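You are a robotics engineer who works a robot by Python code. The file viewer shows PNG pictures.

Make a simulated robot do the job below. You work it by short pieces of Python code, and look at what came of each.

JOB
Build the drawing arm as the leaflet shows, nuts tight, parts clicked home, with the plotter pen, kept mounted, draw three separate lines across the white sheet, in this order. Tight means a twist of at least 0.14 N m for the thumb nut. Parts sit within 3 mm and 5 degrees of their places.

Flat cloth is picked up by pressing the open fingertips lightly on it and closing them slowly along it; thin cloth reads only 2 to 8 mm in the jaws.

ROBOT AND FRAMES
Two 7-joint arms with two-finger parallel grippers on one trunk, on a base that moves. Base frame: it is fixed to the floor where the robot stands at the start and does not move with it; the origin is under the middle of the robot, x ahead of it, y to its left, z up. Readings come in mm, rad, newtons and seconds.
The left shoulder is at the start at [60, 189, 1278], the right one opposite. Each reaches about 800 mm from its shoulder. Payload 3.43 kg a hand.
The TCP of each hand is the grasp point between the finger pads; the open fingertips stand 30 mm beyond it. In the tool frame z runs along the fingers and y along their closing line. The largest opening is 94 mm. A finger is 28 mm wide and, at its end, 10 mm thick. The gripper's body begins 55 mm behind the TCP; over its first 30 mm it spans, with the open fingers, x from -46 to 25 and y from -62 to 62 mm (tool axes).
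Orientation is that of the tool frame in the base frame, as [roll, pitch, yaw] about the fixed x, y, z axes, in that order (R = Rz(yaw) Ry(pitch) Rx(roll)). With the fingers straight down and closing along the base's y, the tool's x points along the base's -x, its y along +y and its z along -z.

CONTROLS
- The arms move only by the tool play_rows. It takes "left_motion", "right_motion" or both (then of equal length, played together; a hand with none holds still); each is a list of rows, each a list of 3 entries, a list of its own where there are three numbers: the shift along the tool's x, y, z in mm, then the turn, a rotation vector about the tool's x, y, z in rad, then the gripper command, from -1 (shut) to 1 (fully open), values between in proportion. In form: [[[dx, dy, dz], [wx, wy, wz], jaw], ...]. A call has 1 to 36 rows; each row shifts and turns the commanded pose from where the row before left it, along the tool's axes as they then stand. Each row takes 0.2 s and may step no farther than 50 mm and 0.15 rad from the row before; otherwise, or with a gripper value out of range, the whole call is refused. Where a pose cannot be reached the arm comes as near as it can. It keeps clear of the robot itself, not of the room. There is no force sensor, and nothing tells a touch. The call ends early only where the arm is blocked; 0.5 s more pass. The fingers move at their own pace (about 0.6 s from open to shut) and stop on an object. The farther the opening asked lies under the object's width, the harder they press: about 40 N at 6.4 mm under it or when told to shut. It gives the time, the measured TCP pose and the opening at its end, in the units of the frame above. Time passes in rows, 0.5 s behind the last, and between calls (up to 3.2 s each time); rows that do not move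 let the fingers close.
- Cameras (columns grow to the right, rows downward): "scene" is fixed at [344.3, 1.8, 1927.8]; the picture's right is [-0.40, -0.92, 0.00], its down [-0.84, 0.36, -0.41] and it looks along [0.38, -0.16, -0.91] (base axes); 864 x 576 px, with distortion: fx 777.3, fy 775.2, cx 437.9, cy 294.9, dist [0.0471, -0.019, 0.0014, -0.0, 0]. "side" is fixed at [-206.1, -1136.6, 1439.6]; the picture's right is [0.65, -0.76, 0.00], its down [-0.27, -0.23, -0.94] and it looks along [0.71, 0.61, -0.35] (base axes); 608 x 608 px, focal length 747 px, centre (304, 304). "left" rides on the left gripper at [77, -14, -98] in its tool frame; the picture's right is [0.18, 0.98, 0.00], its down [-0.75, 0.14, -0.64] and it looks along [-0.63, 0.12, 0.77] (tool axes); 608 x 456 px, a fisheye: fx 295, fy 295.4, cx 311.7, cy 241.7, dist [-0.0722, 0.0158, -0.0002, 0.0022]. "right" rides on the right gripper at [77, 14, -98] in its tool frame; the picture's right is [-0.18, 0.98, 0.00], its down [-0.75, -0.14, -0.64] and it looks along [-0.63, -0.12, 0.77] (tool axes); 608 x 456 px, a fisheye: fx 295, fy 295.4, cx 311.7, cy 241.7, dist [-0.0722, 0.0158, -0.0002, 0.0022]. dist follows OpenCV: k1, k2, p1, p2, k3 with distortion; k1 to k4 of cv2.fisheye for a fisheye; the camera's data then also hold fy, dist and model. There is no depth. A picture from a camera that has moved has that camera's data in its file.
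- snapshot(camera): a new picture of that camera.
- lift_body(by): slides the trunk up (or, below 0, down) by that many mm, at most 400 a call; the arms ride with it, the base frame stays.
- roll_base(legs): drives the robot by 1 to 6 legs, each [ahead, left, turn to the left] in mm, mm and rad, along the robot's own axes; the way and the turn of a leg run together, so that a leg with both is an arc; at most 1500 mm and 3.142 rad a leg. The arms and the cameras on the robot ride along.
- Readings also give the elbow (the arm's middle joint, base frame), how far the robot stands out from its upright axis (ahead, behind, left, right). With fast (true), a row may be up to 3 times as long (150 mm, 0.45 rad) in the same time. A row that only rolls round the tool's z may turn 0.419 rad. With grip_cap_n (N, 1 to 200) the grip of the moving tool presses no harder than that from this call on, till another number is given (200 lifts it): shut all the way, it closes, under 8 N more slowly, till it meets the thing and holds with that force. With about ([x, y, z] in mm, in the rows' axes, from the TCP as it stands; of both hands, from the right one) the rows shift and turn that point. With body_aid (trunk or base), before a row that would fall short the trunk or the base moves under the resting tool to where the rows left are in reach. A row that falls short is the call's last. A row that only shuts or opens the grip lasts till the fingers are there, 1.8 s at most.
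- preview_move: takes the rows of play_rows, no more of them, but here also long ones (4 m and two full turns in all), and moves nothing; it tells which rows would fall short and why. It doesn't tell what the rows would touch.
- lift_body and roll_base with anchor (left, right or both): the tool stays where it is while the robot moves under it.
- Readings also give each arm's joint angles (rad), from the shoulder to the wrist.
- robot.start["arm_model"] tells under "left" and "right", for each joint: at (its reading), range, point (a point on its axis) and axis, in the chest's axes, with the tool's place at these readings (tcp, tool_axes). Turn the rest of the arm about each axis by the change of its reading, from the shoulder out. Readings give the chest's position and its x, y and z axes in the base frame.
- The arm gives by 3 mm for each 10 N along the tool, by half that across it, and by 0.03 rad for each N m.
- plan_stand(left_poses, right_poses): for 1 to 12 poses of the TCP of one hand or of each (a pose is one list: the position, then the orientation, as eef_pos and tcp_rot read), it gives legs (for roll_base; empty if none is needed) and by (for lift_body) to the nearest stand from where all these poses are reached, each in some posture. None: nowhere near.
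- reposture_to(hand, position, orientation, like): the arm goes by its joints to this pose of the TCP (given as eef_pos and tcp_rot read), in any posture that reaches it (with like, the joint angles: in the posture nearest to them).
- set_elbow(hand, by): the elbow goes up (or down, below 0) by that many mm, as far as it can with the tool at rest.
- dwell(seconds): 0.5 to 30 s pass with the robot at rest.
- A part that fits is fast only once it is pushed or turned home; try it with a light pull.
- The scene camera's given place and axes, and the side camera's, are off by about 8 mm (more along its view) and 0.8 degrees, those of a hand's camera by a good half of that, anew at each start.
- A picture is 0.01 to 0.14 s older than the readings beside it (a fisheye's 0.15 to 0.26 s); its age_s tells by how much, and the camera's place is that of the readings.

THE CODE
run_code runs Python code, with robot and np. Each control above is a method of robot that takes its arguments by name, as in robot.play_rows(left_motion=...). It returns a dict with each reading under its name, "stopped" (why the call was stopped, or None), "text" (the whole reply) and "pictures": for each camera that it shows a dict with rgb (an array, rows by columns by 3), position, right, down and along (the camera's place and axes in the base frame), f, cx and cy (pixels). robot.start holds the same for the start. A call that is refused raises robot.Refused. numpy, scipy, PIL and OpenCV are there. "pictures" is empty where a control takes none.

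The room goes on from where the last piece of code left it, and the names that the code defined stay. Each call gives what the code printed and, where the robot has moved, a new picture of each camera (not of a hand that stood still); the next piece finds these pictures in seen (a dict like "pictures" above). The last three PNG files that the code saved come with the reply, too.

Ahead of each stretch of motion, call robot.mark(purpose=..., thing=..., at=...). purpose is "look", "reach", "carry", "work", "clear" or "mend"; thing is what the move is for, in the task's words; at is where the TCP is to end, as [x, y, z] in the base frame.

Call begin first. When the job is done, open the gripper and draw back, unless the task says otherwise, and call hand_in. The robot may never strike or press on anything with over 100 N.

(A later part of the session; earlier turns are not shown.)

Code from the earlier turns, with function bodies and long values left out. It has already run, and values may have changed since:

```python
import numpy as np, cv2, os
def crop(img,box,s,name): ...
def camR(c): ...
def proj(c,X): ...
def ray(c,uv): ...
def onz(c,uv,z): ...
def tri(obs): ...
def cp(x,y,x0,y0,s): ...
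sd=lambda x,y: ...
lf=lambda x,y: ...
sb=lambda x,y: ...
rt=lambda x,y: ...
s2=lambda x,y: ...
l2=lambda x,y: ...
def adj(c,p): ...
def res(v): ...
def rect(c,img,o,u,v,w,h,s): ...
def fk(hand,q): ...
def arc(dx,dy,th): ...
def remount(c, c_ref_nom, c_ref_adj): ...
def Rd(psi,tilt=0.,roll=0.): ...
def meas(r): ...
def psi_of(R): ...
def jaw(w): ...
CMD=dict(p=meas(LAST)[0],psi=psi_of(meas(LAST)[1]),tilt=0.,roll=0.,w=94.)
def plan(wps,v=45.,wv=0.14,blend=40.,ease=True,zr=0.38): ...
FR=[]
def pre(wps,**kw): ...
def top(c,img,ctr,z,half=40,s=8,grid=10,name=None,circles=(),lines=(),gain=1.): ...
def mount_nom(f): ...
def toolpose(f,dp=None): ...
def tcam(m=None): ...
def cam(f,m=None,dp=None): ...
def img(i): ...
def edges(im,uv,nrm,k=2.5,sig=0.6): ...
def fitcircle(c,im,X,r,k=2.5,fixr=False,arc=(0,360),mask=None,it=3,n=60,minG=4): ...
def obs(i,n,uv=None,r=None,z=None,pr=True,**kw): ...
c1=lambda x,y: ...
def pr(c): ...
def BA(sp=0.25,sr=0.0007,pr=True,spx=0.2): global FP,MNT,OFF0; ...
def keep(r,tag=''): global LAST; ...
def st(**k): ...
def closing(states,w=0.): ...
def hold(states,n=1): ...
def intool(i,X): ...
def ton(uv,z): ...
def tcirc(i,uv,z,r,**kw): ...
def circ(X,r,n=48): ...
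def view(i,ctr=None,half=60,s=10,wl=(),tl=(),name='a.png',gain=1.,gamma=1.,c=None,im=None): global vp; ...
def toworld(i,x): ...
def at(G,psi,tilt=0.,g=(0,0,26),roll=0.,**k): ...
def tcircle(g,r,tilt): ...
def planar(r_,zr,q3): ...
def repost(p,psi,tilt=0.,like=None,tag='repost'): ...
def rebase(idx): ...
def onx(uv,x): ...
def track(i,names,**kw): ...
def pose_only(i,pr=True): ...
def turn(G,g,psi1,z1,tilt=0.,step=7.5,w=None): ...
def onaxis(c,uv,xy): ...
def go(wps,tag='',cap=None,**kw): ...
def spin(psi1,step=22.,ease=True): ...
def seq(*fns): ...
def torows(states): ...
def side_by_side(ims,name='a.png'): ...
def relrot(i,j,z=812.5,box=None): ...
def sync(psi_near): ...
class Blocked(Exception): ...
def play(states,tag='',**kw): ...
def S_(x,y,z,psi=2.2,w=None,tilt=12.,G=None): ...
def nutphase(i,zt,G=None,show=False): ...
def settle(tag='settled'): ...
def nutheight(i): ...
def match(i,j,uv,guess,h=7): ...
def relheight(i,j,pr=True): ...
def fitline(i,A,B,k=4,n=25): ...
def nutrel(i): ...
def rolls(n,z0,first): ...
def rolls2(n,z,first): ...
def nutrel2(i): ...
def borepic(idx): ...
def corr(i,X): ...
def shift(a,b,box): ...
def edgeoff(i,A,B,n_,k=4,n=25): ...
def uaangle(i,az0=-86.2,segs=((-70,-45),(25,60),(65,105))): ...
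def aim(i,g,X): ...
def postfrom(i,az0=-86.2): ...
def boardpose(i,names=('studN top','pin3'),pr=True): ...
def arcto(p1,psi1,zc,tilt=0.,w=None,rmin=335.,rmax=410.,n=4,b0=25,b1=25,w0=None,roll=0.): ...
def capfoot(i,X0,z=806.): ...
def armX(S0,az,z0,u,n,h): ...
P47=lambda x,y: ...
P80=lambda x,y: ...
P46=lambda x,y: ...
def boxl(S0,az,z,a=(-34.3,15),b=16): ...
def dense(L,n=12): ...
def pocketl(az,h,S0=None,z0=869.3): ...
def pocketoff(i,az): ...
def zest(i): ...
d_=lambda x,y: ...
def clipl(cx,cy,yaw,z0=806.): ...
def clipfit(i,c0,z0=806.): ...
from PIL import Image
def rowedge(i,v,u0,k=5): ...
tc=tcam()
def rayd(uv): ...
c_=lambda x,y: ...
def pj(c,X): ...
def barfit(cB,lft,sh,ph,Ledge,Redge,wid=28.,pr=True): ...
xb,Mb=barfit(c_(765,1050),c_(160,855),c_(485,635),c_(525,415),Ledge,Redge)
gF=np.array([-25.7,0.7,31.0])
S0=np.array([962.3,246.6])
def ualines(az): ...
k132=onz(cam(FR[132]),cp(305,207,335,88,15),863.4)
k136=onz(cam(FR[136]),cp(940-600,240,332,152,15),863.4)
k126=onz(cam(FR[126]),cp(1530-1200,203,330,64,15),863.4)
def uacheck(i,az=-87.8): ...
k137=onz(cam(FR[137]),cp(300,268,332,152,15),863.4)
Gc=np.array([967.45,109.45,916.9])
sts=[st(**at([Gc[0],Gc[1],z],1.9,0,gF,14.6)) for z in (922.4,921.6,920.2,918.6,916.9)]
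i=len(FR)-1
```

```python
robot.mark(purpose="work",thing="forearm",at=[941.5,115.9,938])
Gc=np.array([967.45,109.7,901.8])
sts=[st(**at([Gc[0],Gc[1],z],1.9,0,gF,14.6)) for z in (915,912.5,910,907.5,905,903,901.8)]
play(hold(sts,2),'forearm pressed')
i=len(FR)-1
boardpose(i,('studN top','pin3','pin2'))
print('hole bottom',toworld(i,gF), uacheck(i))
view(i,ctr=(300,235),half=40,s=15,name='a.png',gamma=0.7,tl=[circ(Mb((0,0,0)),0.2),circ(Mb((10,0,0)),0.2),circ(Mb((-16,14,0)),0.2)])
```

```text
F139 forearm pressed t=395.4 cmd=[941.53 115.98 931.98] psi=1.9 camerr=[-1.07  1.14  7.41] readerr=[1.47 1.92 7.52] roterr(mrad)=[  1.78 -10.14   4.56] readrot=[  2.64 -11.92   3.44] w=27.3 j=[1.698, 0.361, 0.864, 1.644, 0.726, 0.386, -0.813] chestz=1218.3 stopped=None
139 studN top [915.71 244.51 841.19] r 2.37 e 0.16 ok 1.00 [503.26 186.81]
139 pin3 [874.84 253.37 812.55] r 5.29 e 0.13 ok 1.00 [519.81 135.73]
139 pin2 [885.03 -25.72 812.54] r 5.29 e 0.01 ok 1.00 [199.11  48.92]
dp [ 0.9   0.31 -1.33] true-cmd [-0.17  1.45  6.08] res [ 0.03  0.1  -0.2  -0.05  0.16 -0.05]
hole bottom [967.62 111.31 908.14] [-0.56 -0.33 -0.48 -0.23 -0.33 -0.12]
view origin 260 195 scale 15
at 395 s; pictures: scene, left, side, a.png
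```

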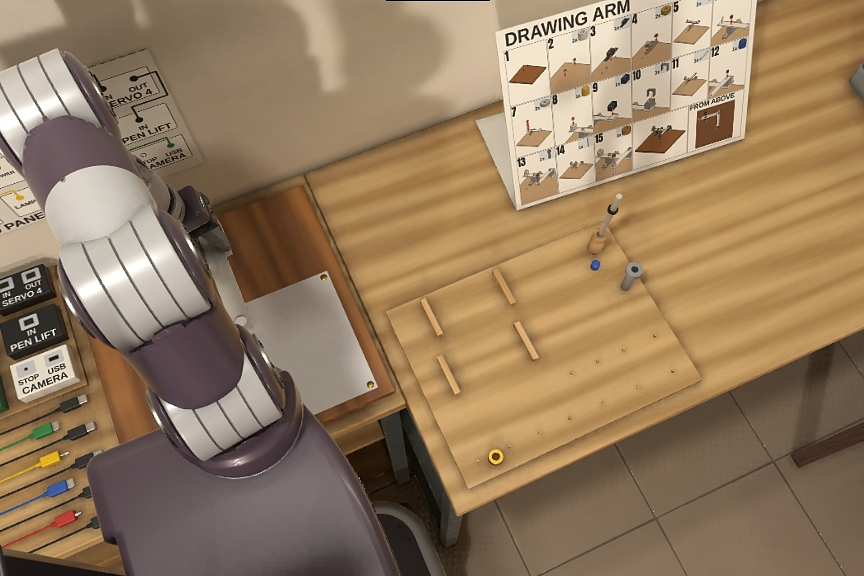

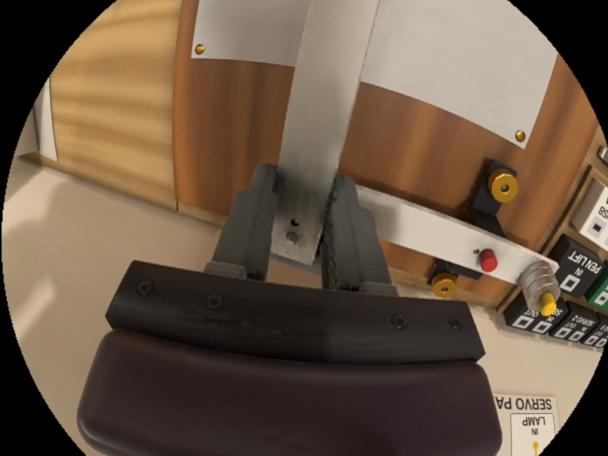

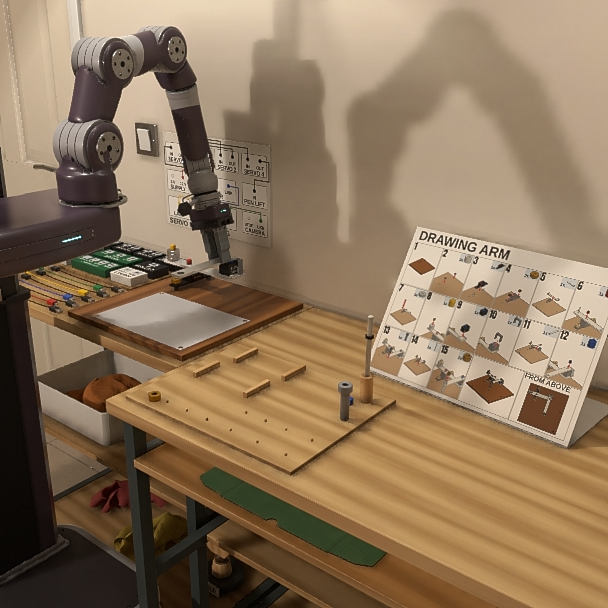

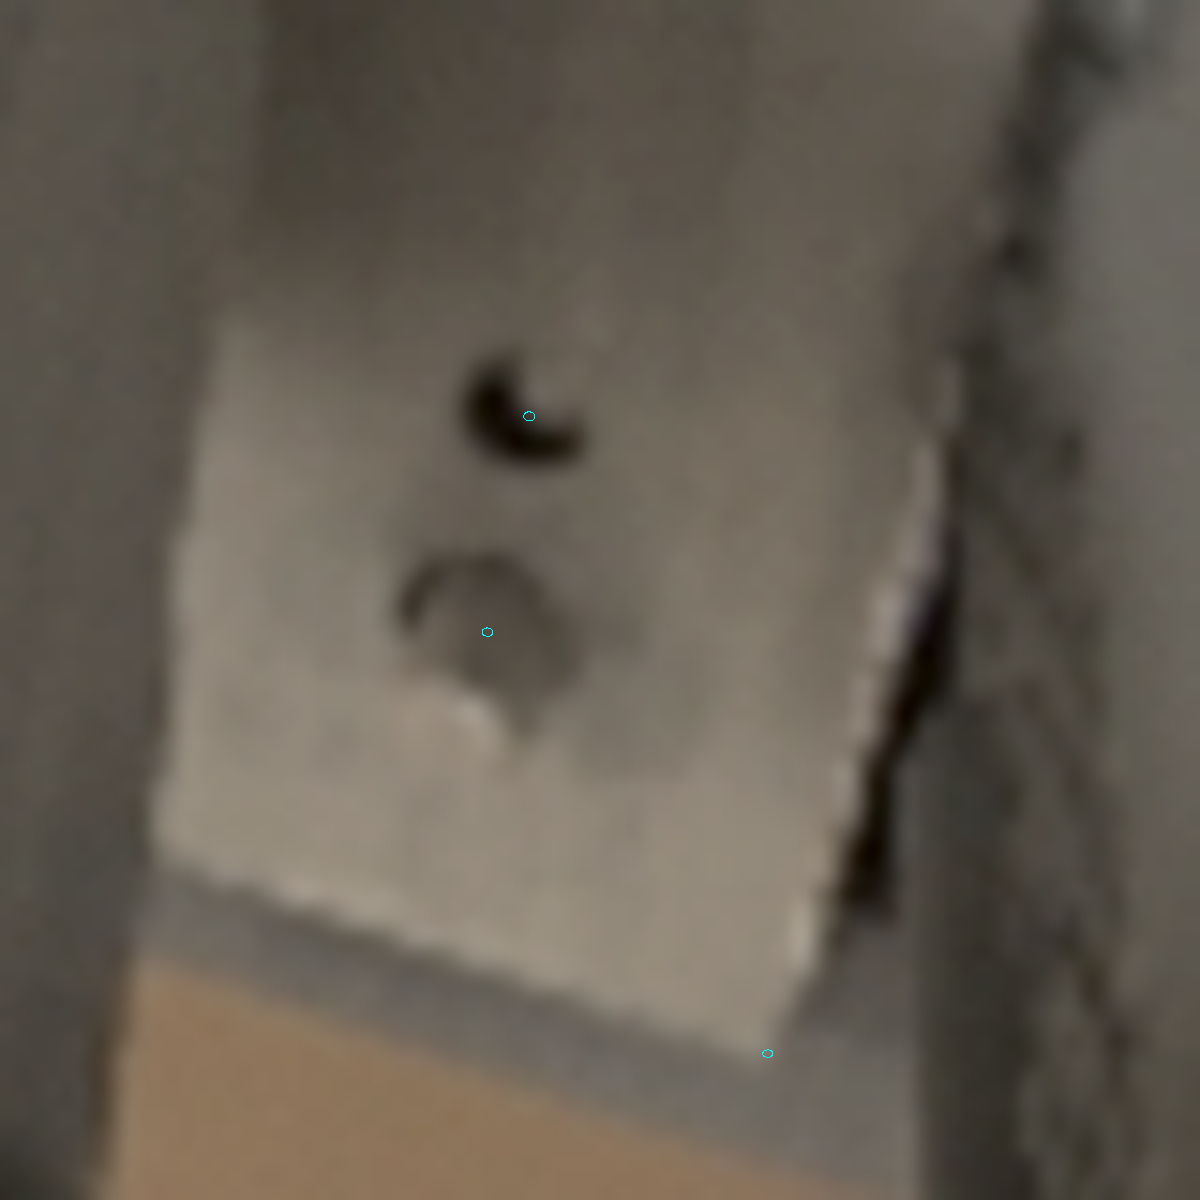

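```python
robot.mark(purpose="work",thing="forearm",at=[941.5,116.3,940])
sts=[st(**at([967.6,110.1,z],1.9,0,gF,14.6)) for z in (904,906.5,908.5,909.8)]
play(hold(sts,3),'forearm pull')
i=len(FR)-1
boardpose(i,('studN top','pin3','pin2'))
print('hole bottom',toworld(i,gF), uacheck(i))
view(i,ctr=(300,235),half=40,s=15,name='a.png',gamma=0.7,tl=[circ(Mb((0,0,0)),0.2),circ(Mb((10,0,0)),0.2),circ(Mb((-16,14,0)),0.2)])
```

```text
F140 forearm pull t=396.9 cmd=[941.68 116.38 939.98] psi=1.9 camerr=[-0.96  0.61  1.2 ] readerr=[1.32 0.02 1.42] roterr(mrad)=[-0.49 -0.81  1.81] readrot=[ 2.26 -0.92  4.43] w=27.3 j=[1.698, 0.361, 0.85, 1.655, 0.707, 0.393, -0.792] chestz=1218.8 stopped=None
140 studN top [915.79 244.79 841.19] r 2.19 e 0.22 ok 1.00 [502.33 186.9 ]
140 pin3 [874.9  253.4  812.55] r 5.32 e 0.11 ok 1.00 [518.42 136.11]
140 pin2 [884.86 -25.77 812.54] r 5.31 e 0.01 ok 1.00 [200.35  50.03]
dp [ 0.61  0.63 -1.65] true-cmd [-0.35  1.24 -0.45] res [-0.03 -0.04 -0.05 -0.07  0.18  0.13]
hole bottom [967.3  111.39 909.39] [-0.66 -0.76 -0.58 -0.33 -0.22  0.  ]
view origin 260 195 scale 15
at 397 s; pictures: scene, side, a.png
```

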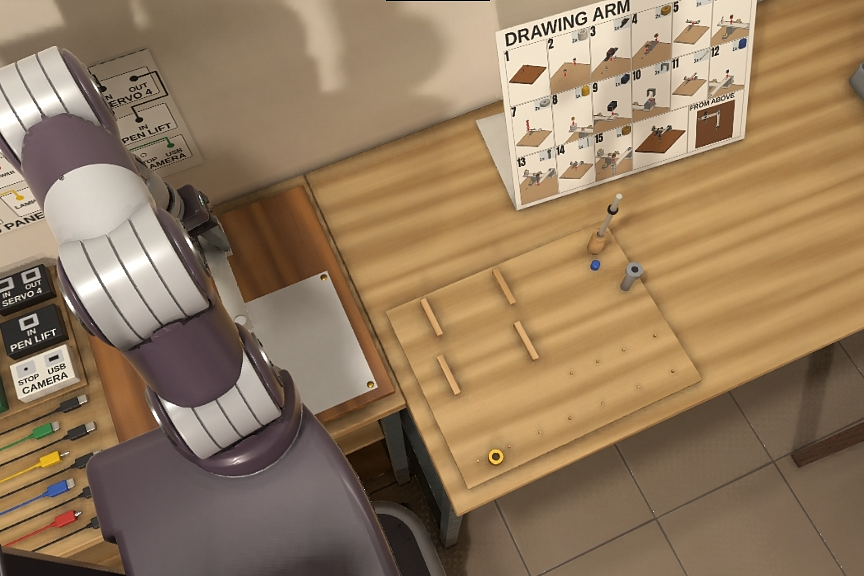

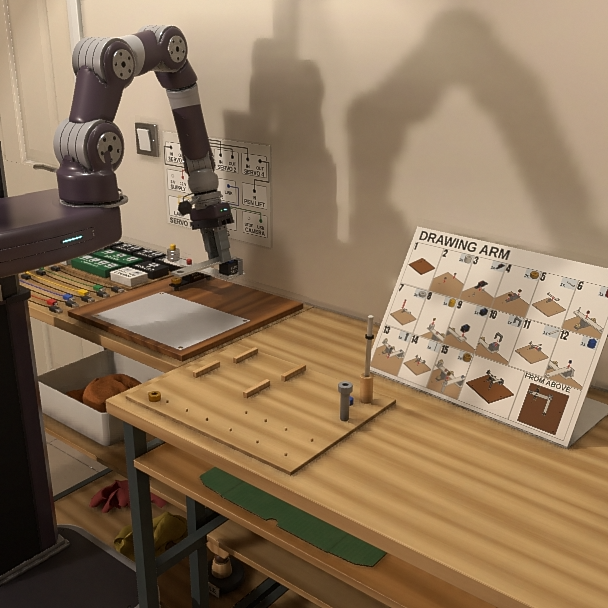

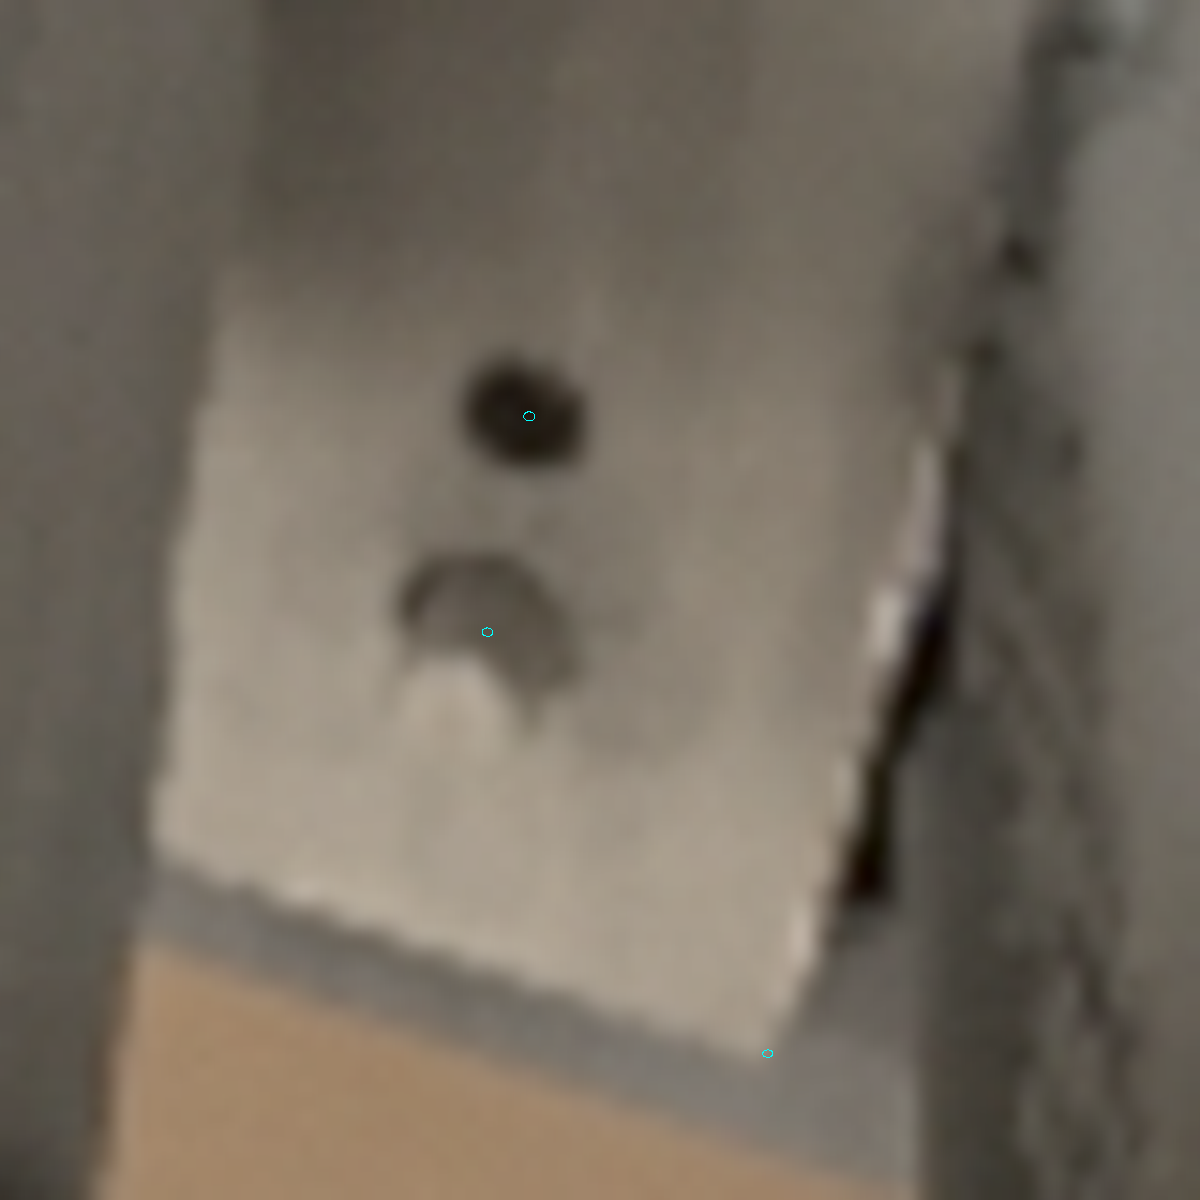

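```python
for i in list(range(72,78))+list(range(135,141)):
    f=FR[i]; print(i,f['tag'],'cmd',np.round(f['cmd']['p'] if isinstance(f['cmd'],dict) else f['cmd'],1),'true',np.round(toolpose(f)[0],1))
ims=[]
for i in (73,74,75):
    view(i,ctr=(300,235),half=40,s=7,name='a.png',gamma=0.7); ims.append(Image.open('a.png').copy())
for i in (138,139,140):
    view(i,ctr=(300,235),half=40,s=7,name='a.png',gamma=0.7); ims.append(Image.open('a.png').copy())
im=Image.new('RGB',(1680,1120))
for k,I in enumerate(ims): im.paste(I,(560*(k%3),560*(k//3)))
im.save('a.png')
```

```text
72 upper arm over shaft cmd [955.8 241.4 912.8] true [954.4 243.2 912.7]
73 ua on shaft cmd [957.1 239.6 899.8] true [956.  240.9 899.7]
74 ua pressed cmd [956.9 239.9 888.5] true [955.2 241.8 892.9]
75 ua pull cmd [956.9 239.9 895.3] true [954.8 242.4 892.1]
76 ua swung cmd [963.4 237.3 892.8] true [962.6 238.1 891.8]
77 over red cap cmd [ 526.  -126.5  866. ] true [ 524.5 -125.7  864.9]
135 forearm over elbow cmd [943.9 109.9 958.7] true [943.2 110.9 958.4]
136 forearm levelled cmd [942.3 116.3 957.2] true [941.8 117.  956.8]
137 forearm near cmd [942.  116.9 952.9] true [941.4 118.9 952.8]
138 forearm threaded cmd [941.5 115.7 947.1] true [941.1 116.7 947.4]
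139 forearm pressed cmd [941.5 116.  932. ] true [941.4 117.4 938.1]
140 forearm pull cmd [941.7 116.4 940. ] true [941.3 117.6 939.5]
view origin 260 195 scale 7
view origin 260 195 scale 7
view origin 260 195 scale 7
view origin 260 195 scale 7
view origin 260 195 scale 7
view origin 260 195 scale 7
at 397 s; pictures: a.png
```

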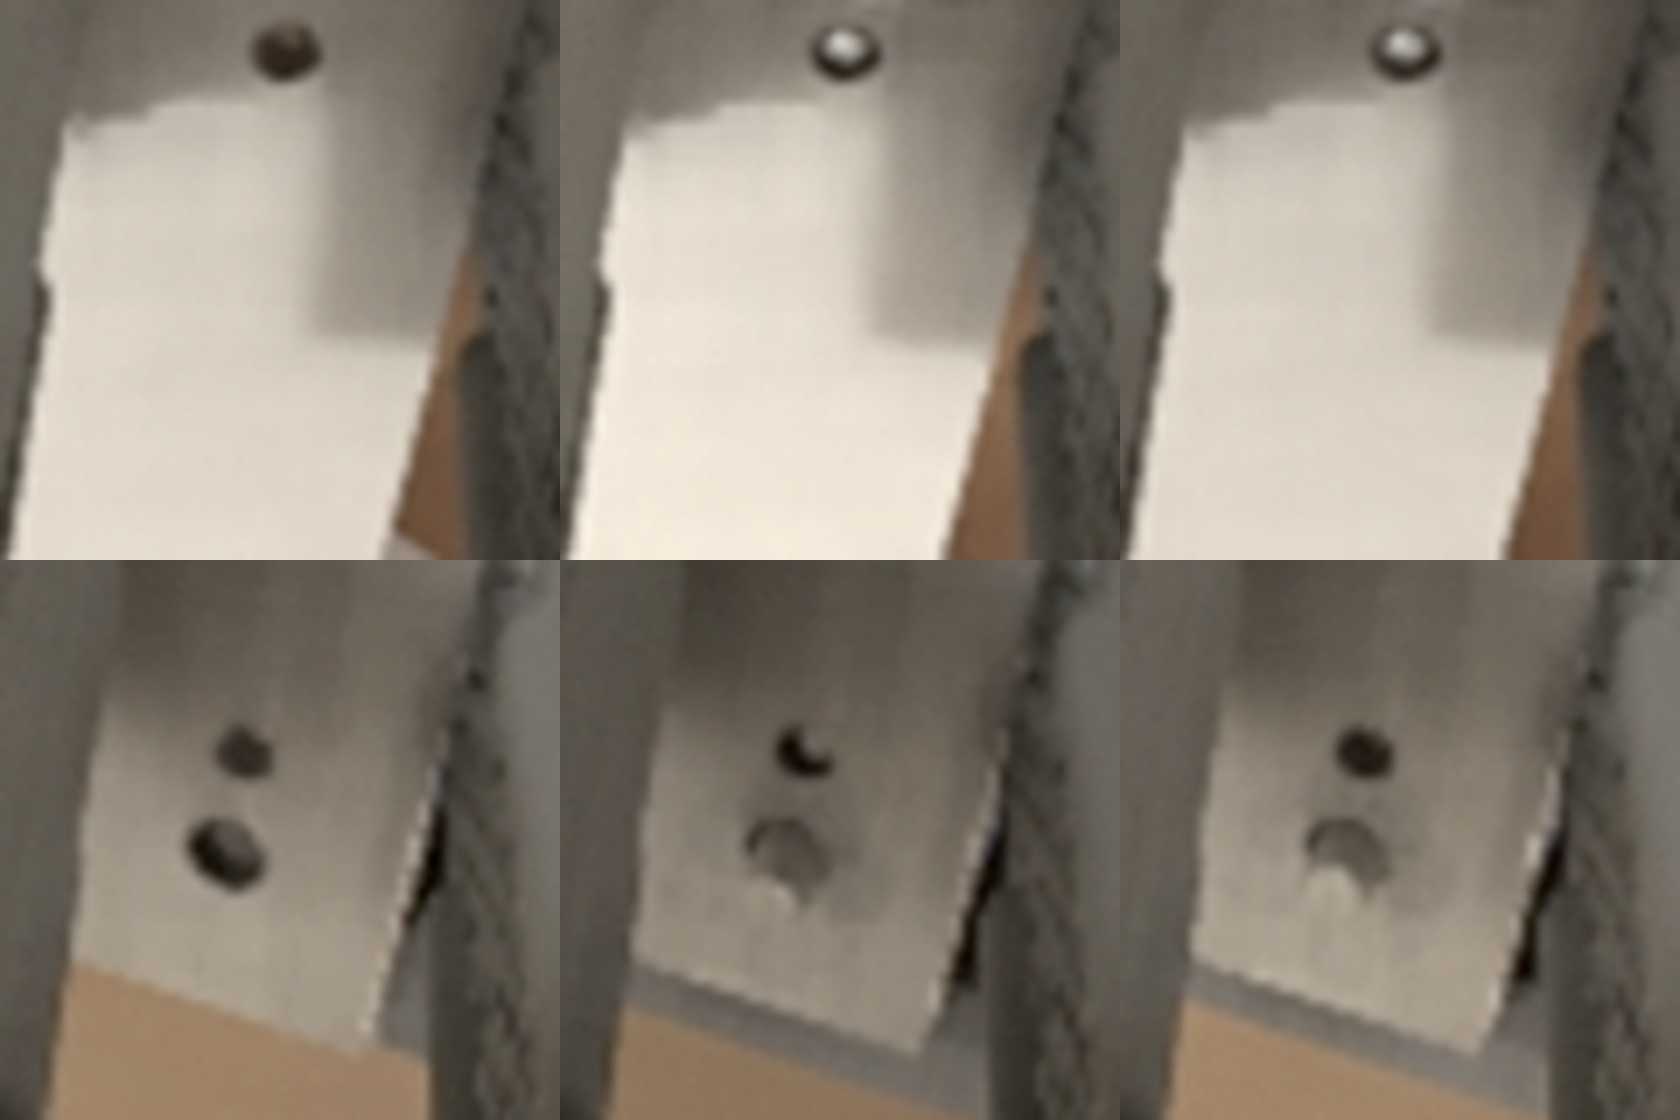

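```python
for h in (0,3,4,5,6,7):
    u=pj(tc,Mb((0,0,-h))); print(h,(u-np.array([260,195])+0.5)*15)
ims=[]
for i in (139,140):
    view(i,ctr=(293,236),half=20,s=20,name='a.png',gamma=1.2,gain=1.6,tl=[np.array([Mb((3*np.cos(a),3*np.sin(a),-6.9)) for a in np.linspace(0,6.3,30)]),np.array([Mb((10+2*np.cos(a),2*np.sin(a),1.3)) for a in np.linspace(0,6.3,30)])]); ims.append(Image.open('a.png').copy())
im=Image.new('RGB',(1600,800))
for k,I in enumerate(ims): im.paste(I,(800*k,0))
im.save('a.png')
```

```text
0 [487.97 632.67]
3 [463.92 679.92]
4 [455.76 695.97]
5 [447.53 712.18]
6 [439.22 728.54]
7 [430.84 745.06]
view origin 273 216 scale 20
view origin 273 216 scale 20
at 397 s; pictures: a.png
```

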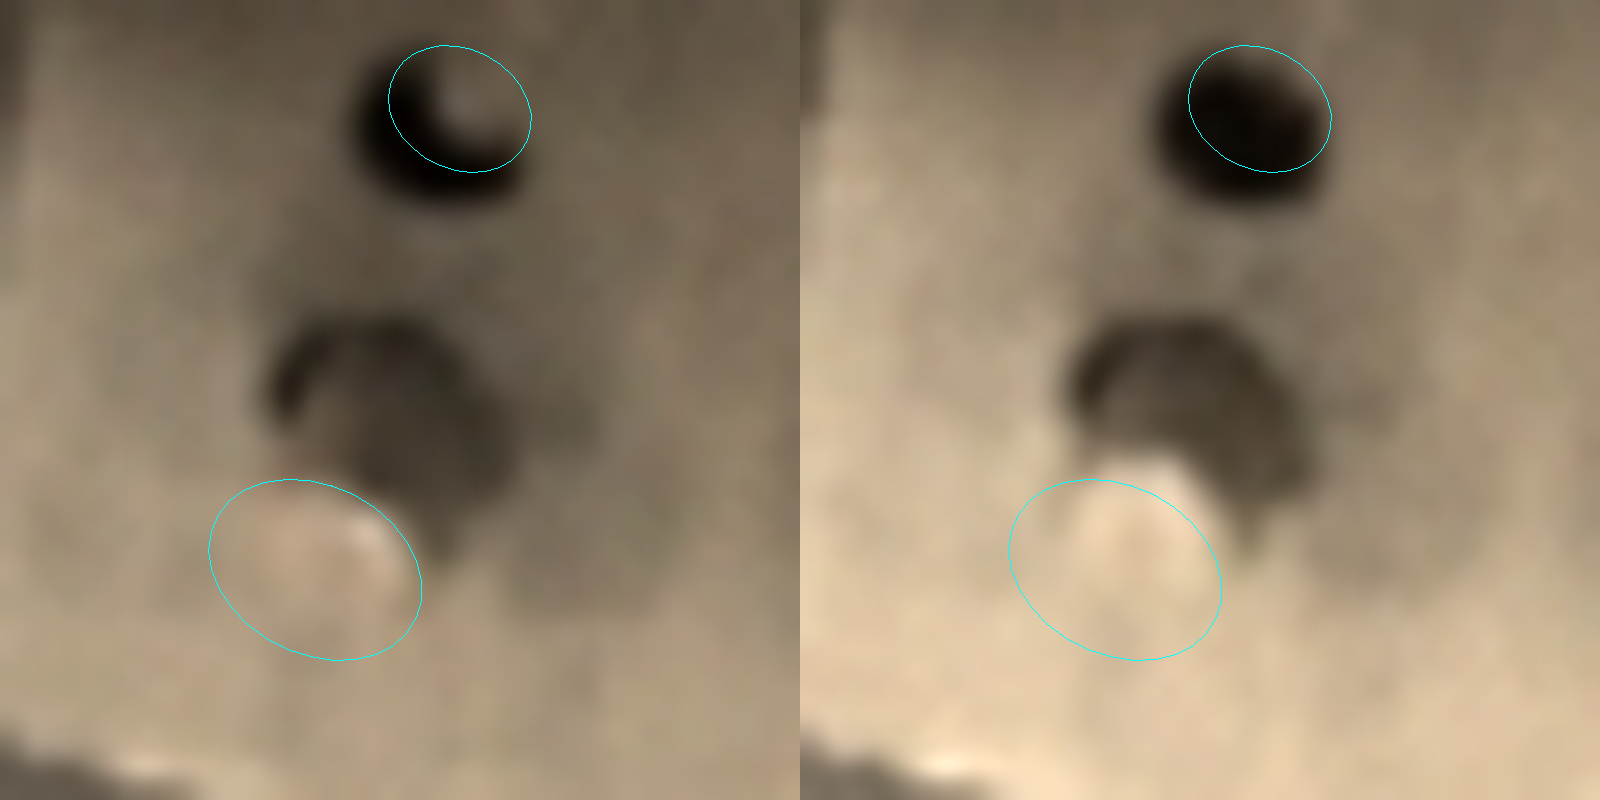

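```python
robot.mark(purpose="work",thing="forearm",at=[941.5,116,937])
sts=[st(**at([967.4,109.6,z],1.9,0,gF,14.6)) for z in (907.5,904.5,901.5,899,897.6)]
play(hold(sts,3),'forearm pressed 2')
i=len(FR)-1
boardpose(i,('studN top','pin3','pin2'))
print('hole bottom',toworld(i,gF), uacheck(i))
def shaftview(ii):
    ims=[]
    for i in ii:
        view(i,ctr=(293,236),half=30,s=10,name='a.png',gamma=1.2,gain=1.6,tl=[np.array([Mb((3*np.cos(a),3*np.sin(a),-6.9)) for a in np.linspace(0,6.3,30)]),np.array([Mb((10+2*np.cos(a),2*np.sin(a),1.3)) for a in np.linspace(0,6.3,30)])]); ims.append(Image.open('a.png').copy())
    im=Image.new('RGB',(600*len(ims),600))
    for k,I in enumerate(ims): im.paste(I,(600*k,0))
    im.save('a.png')
shaftview((139,140,i))
```

```text
F141 forearm pressed 2 t=398.8 cmd=[941.48 115.88 927.78] psi=1.9 camerr=[ 0.29  0.54 10.55] readerr=[ 0.02  2.02 11.72] roterr(mrad)=[  4.6  -17.32   6.12] readrot=[  2.93 -19.91   4.45] w=27.3 j=[1.698, 0.358, 0.871, 1.637, 0.735, 0.38, -0.822] chestz=1218.6 stopped=None
141 studN top [916.01 244.57 841.19] r 1.98 e 0.13 ok 1.00 [504.1  186.48]
141 pin3 [875.19 253.1  812.55] r 5.29 e 0.12 ok 1.00 [520.34 135.12]
141 pin2 [885.26 -25.74 812.54] r 5.26 e 0.10 ok 1.00 [198.64  48.16]
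dp [-0.36  0.49 -0.75] true-cmd [-0.08  1.03  9.8 ] res [-0.14  0.07  0.01  0.04  0.11 -0.18]
hole bottom [967.87 110.91 907.82] [-0.66 -0.54 -0.49 -0.34 -0.22  0.  ]
view origin 263 206 scale 10
view origin 263 206 scale 10
view origin 263 206 scale 10
at 399 s; pictures: scene, side, a.png
```

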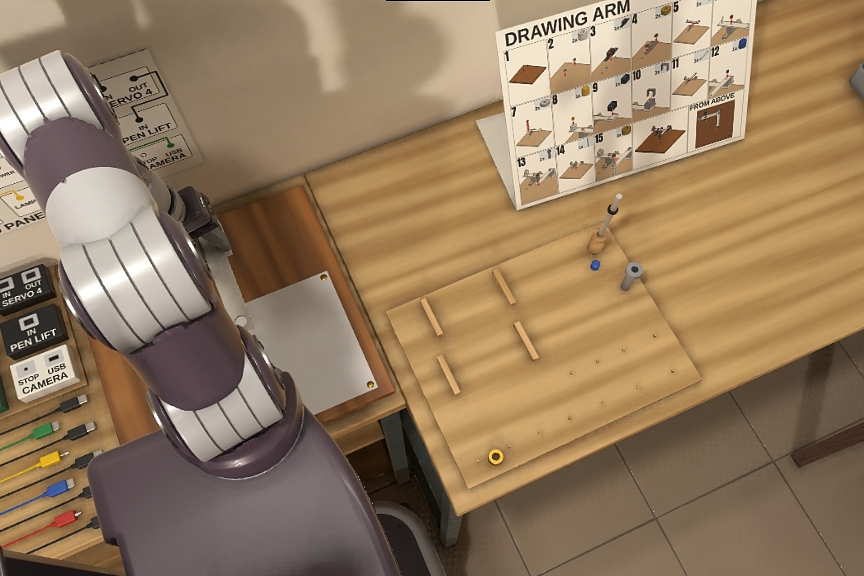

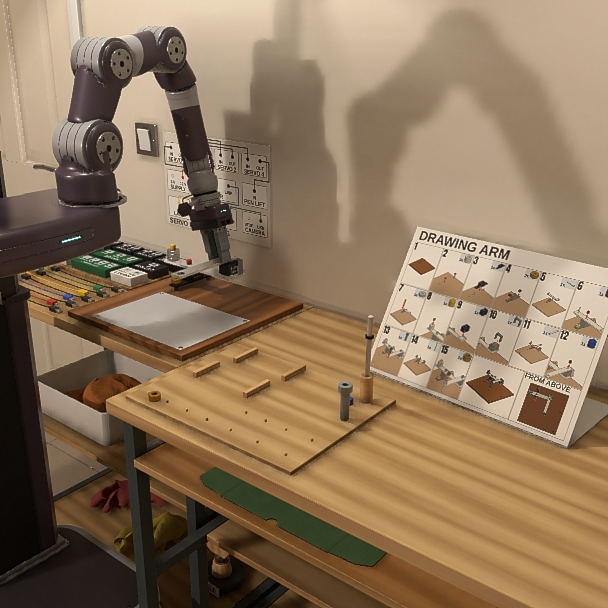

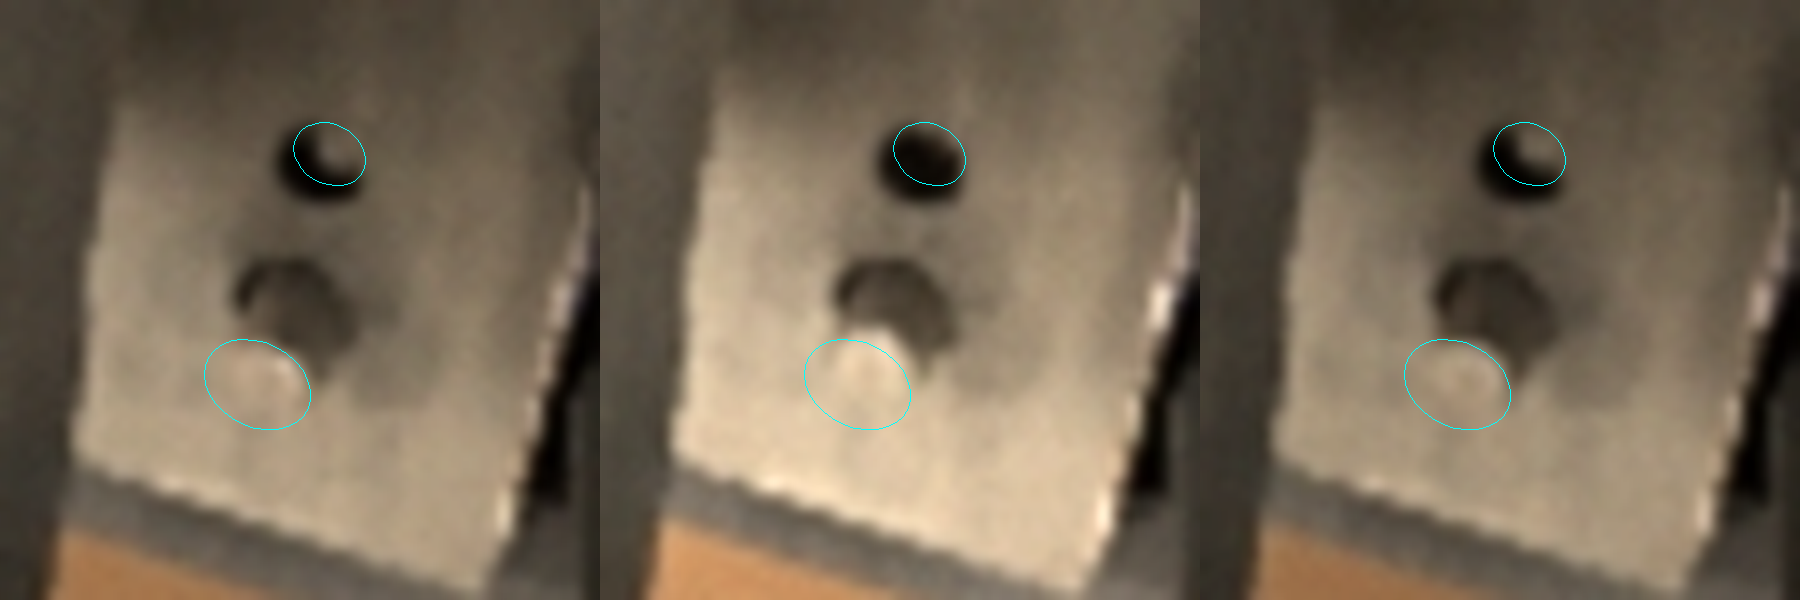

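```python
robot.mark(purpose="work",thing="forearm",at=[941.5,116.3,939])
sts=[st(**at([967.6,110.0,z],1.9,0,gF,14.6)) for z in (900.5,904,906.5,908.3,909.5)]
play(hold(sts,3),'forearm pull 2')
i=len(FR)-1
boardpose(i,('studN top','pin3','pin2'))
print('hole bottom',toworld(i,gF), uacheck(i))
shaftview((140,141,i))
```

```text
F142 forearm pull 2 t=400.5 cmd=[941.68 116.28 939.68] psi=1.9 camerr=[-0.99  1.52  0.22] readerr=[0.82 0.72 1.62] roterr(mrad)=[ 2.76 -1.4   3.08] readrot=[ 2.33 -2.92  4.43] w=27.3 j=[1.698, 0.361, 0.853, 1.651, 0.709, 0.393, -0.796] chestz=1217.4 stopped=None
142 studN top [915.76 244.93 841.19] r 1.90 e 0.09 ok 1.00 [503.2  187.47]
142 pin3 [874.97 253.14 812.55] r 5.32 e 0.10 ok 1.00 [518.82 136.4 ]
142 pin2 [884.94 -25.68 812.54] r 5.27 e 0.10 ok 1.00 [199.89  50.01]
dp [ 0.7  -0.91 -1.32] true-cmd [-0.29  0.61 -1.1 ] res [-0.25 -0.08  0.14  0.01  0.11  0.05]
hole bottom [967.38 110.77 908.43] [-0.75 -0.65 -0.49 -0.33 -0.11  0.12]
view origin 263 206 scale 10
view origin 263 206 scale 10
view origin 263 206 scale 10
at 401 s; pictures: scene, side, a.png
```

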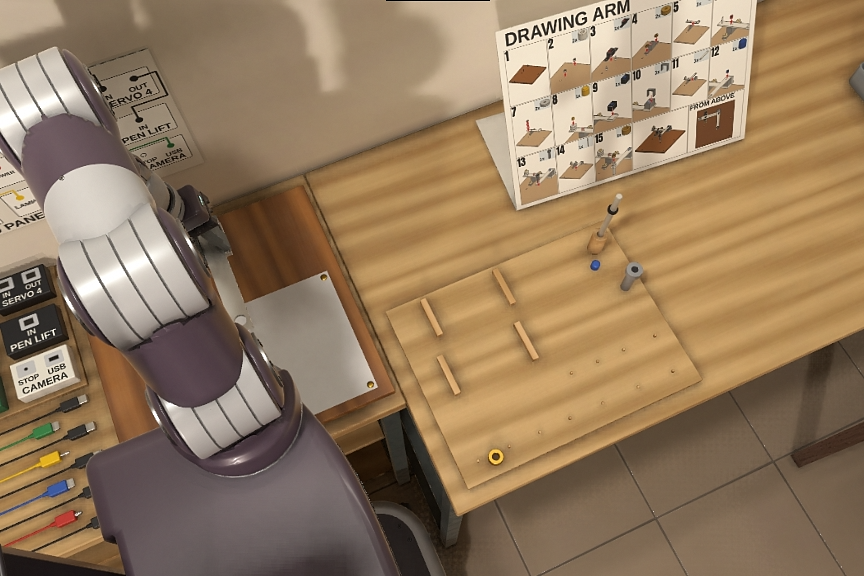

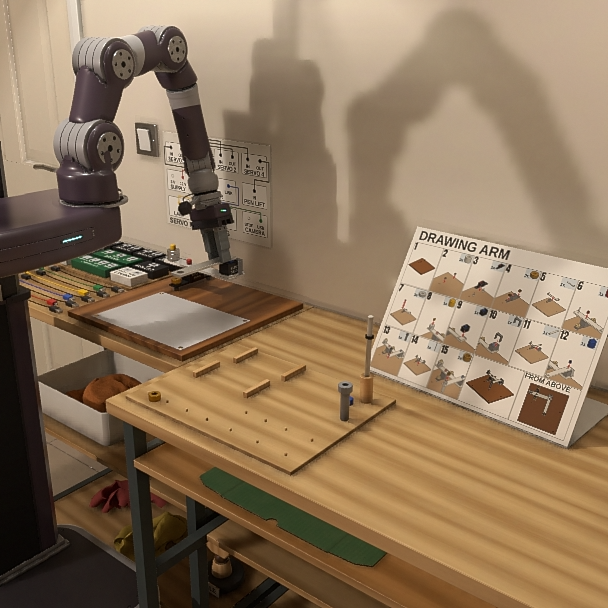

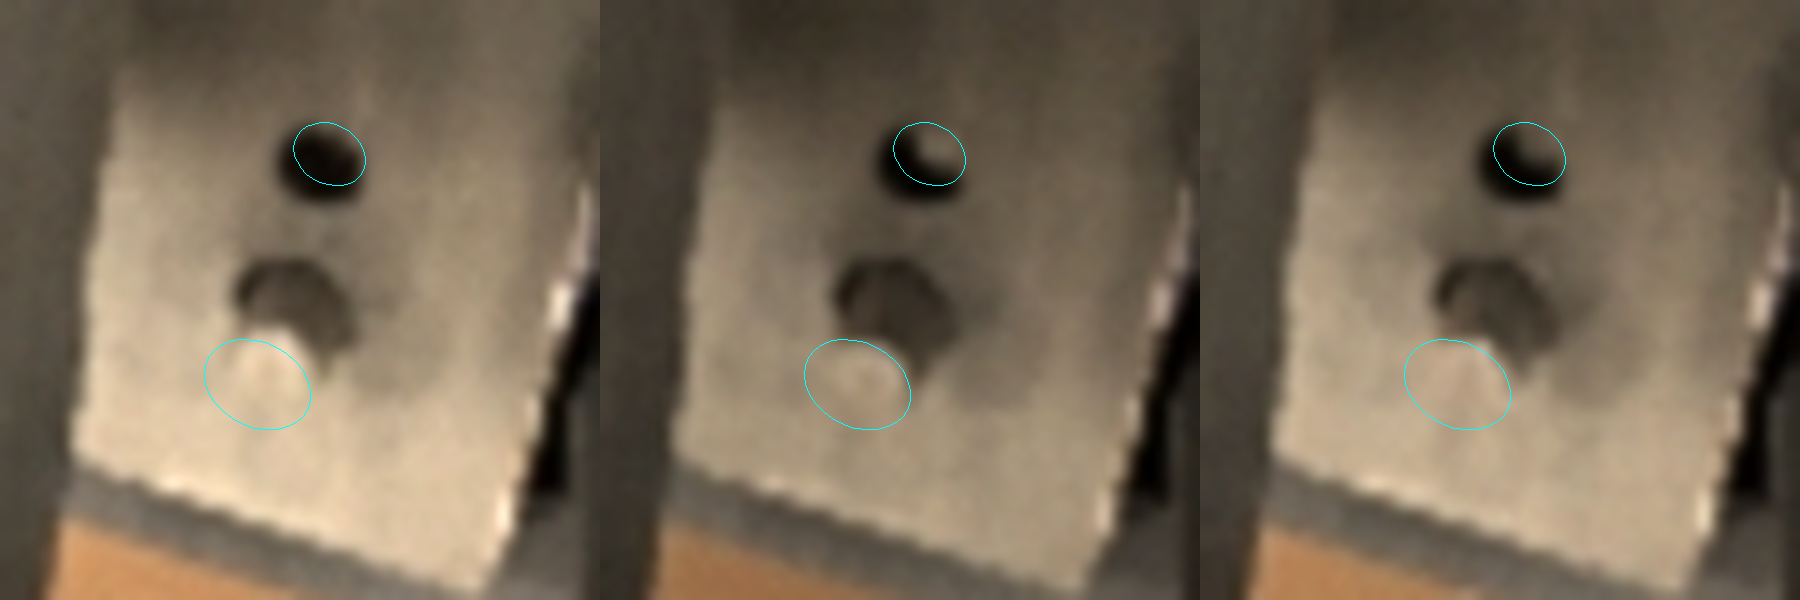

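```python
robot.mark(purpose="work",thing="forearm",at=[941.5,116.3,939])
sts=[st(**at([967.6,110.0,z],1.9,0,gF,14.6)) for z in (910.3,911.0)]
play(hold(sts,2),'forearm pull 3')
i=len(FR)-1
boardpose(i,('studN top','pin3','pin2'))
print('hole bottom',toworld(i,gF), uacheck(i))
shaftview((141,142,i))
```

```text
F143 forearm pull 3 t=401.5 cmd=[941.68 116.28 941.18] psi=1.9 camerr=[-0.16  1.01 -0.05] readerr=[-0.08  1.52  0.12] roterr(mrad)=[ 1.09 -1.55  5.08] readrot=[ 2.33 -2.92  4.43] w=27.3 j=[1.7, 0.358, 0.85, 1.655, 0.705, 0.394, -0.792] chestz=1217.4 stopped=None
143 studN top [916.04 244.34 841.19] r 2.34 e 0.20 ok 1.00 [502.37 185.7 ]
143 pin3 [875.19 253.17 812.55] r 5.34 e 0.13 ok 1.00 [518.45 135.2 ]
143 pin2 [885.29 -25.77 812.54] r 5.21 e 0.11 ok 1.00 [200.65  49.46]
dp [ 0.46  0.2  -1.06] true-cmd [ 0.3   1.21 -1.11] res [-0.05  0.14 -0.17  0.01  0.15 -0.21]
hole bottom [967.97 111.34 909.92] [-0.48 -0.22 -0.48 -0.11 -0.33 -0.12]
view origin 263 206 scale 10
view origin 263 206 scale 10
view origin 263 206 scale 10
at 402 s; pictures: scene, side, a.png
```

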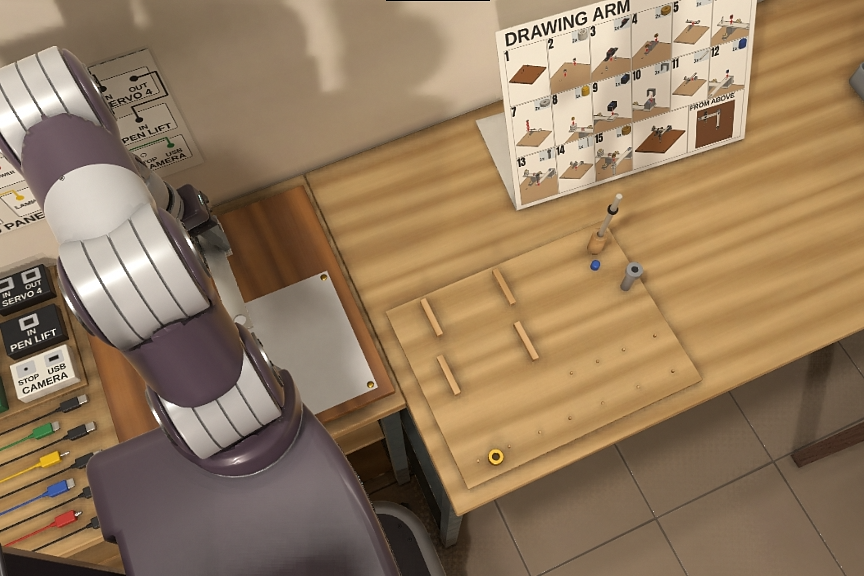

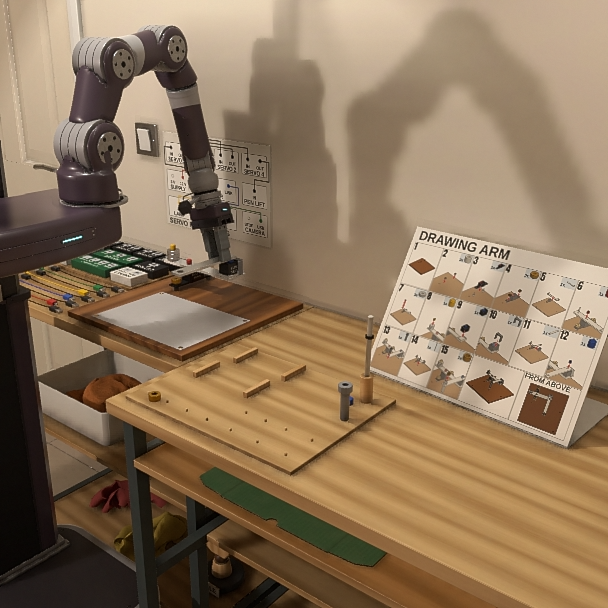

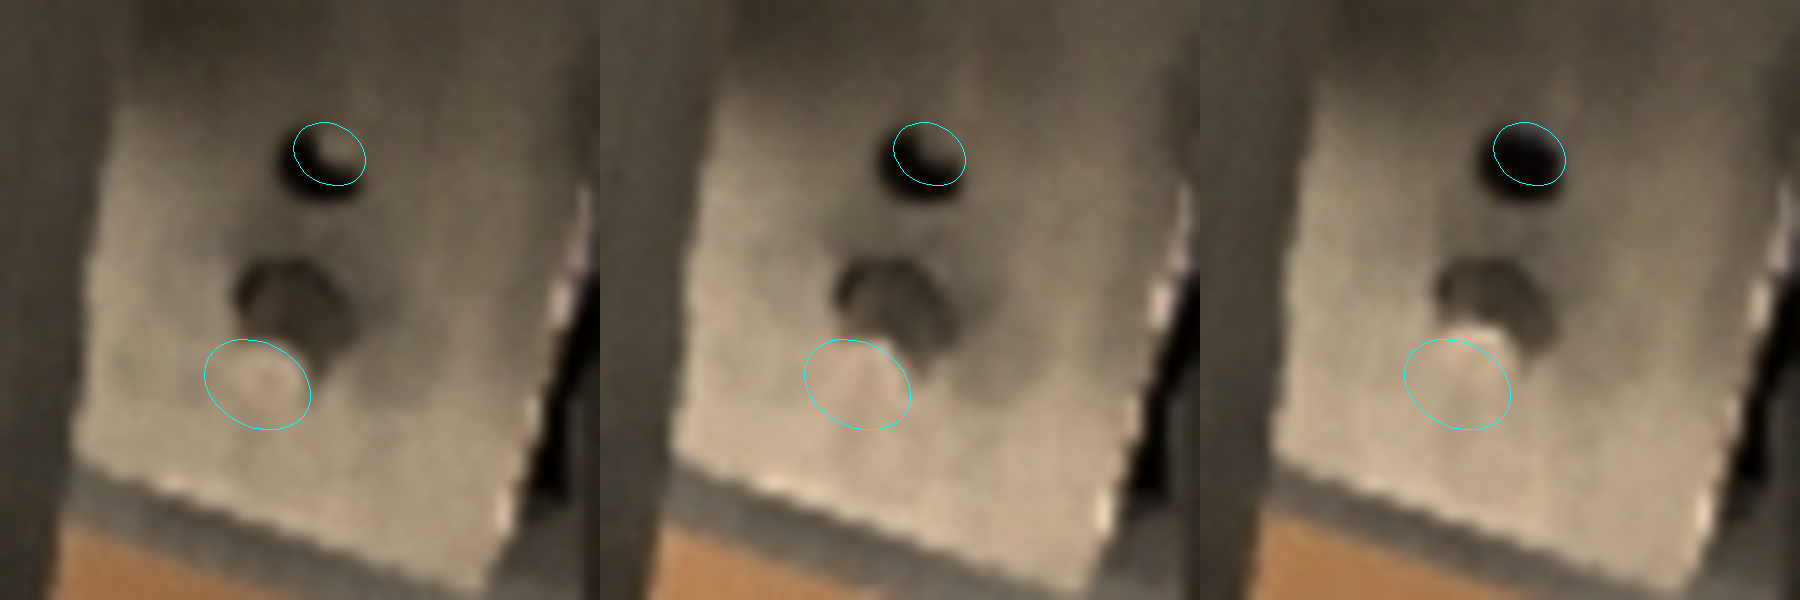

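```python
robot.mark(purpose="mend",thing="forearm",at=[955.9,109.6,939.2])
gm=np.array([0,0,28.2])
Gm0=CMD['p']+CMD['R']@gm; print(Gm0)
Gm1=np.array([955.9,109.7,911.0])
sts=[]
sts.append(st(**at(Gm0+[0,0,-1.2],1.9,0,gm,14.6)))
sts.append(st(**at(Gm0+[0,0,-2.0],1.9,0,gm,14.6),w=34))
sts.append(st(**at(Gm0+[0,0,-2.0],1.9,0,gm,14.6),w=34))
Ga=Gm0+[0,0,-2.0]
for t in (0.1,0.3,0.52,0.74,0.92,1.0):
    u=t*t
    sts.append(st(**at(Ga+(Gm1-Ga)*np.array([u,t,t]),1.9-0.3*t,0,gm,14.6*(1-t)),w=34))
print(np.round(sts,1))
play(hold(sts,3),'forearm hand level')
i=len(FR)-1
boardpose(i,('studN top','pin3','pin2'))
print(uacheck(i))
Image.fromarray(img(i)).resize((1216,912),Image.BICUBIC).save('a.png')
```

```text
[941.91 109.18 913.89]
[[941.7 116.3 940.    1.9   0.   14.6   0. ]
 [941.7 116.3 939.2   1.9   0.   14.6  34. ]
 [941.7 116.3 939.2   1.9   0.   14.6  34. ]
 [941.8 115.6 939.3   1.9   0.   13.1  34. ]
 [943.  114.3 939.4   1.8   0.   10.2  34. ]
 [945.6 112.9 939.4   1.7   0.    7.   34. ]
 [949.5 111.4 939.4   1.7   0.    3.8  34. ]
 [953.7 110.2 939.3   1.6   0.    1.2  34. ]
 [955.9 109.7 939.2   1.6   0.    0.   34. ]]
F144 forearm hand level t=404.2 cmd=[955.9 109.7 939.2] psi=1.6 camerr=[ 0.04 -0.52  1.15] readerr=[1.9 1.4 0.3] roterr(mrad)=[-3.34  1.26  0.87] readrot=[-2.56 -1.07  1.67] w=34.1 j=[1.522, 0.525, 0.562, 1.803, 0.012, 0.251, 0.035] chestz=1219.9 stopped=None
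144 studN top [915.95 244.47 841.19] r 1.93 e 0.14 ok 1.00 [478.71 146.63]
144 pin3 [875.27 253.18 812.55] r 5.15 e 0.12 ok 1.00 [485.73  99.19]
144 pin2 [885.38 -25.93 812.54] r 4.37 e 0.20 ok 1.00 [158.38  40.84]
dp [-0.26  0.29 -1.4 ] true-cmd [-0.22 -0.23 -0.25] res [-0.16  0.23 -0.11 -0.05  0.15 -0.27]
[-0.93 -0.94 -0.78 -0.34 -0.23  0.  ]
at 404 s; pictures: scene, left, side, a.png
```

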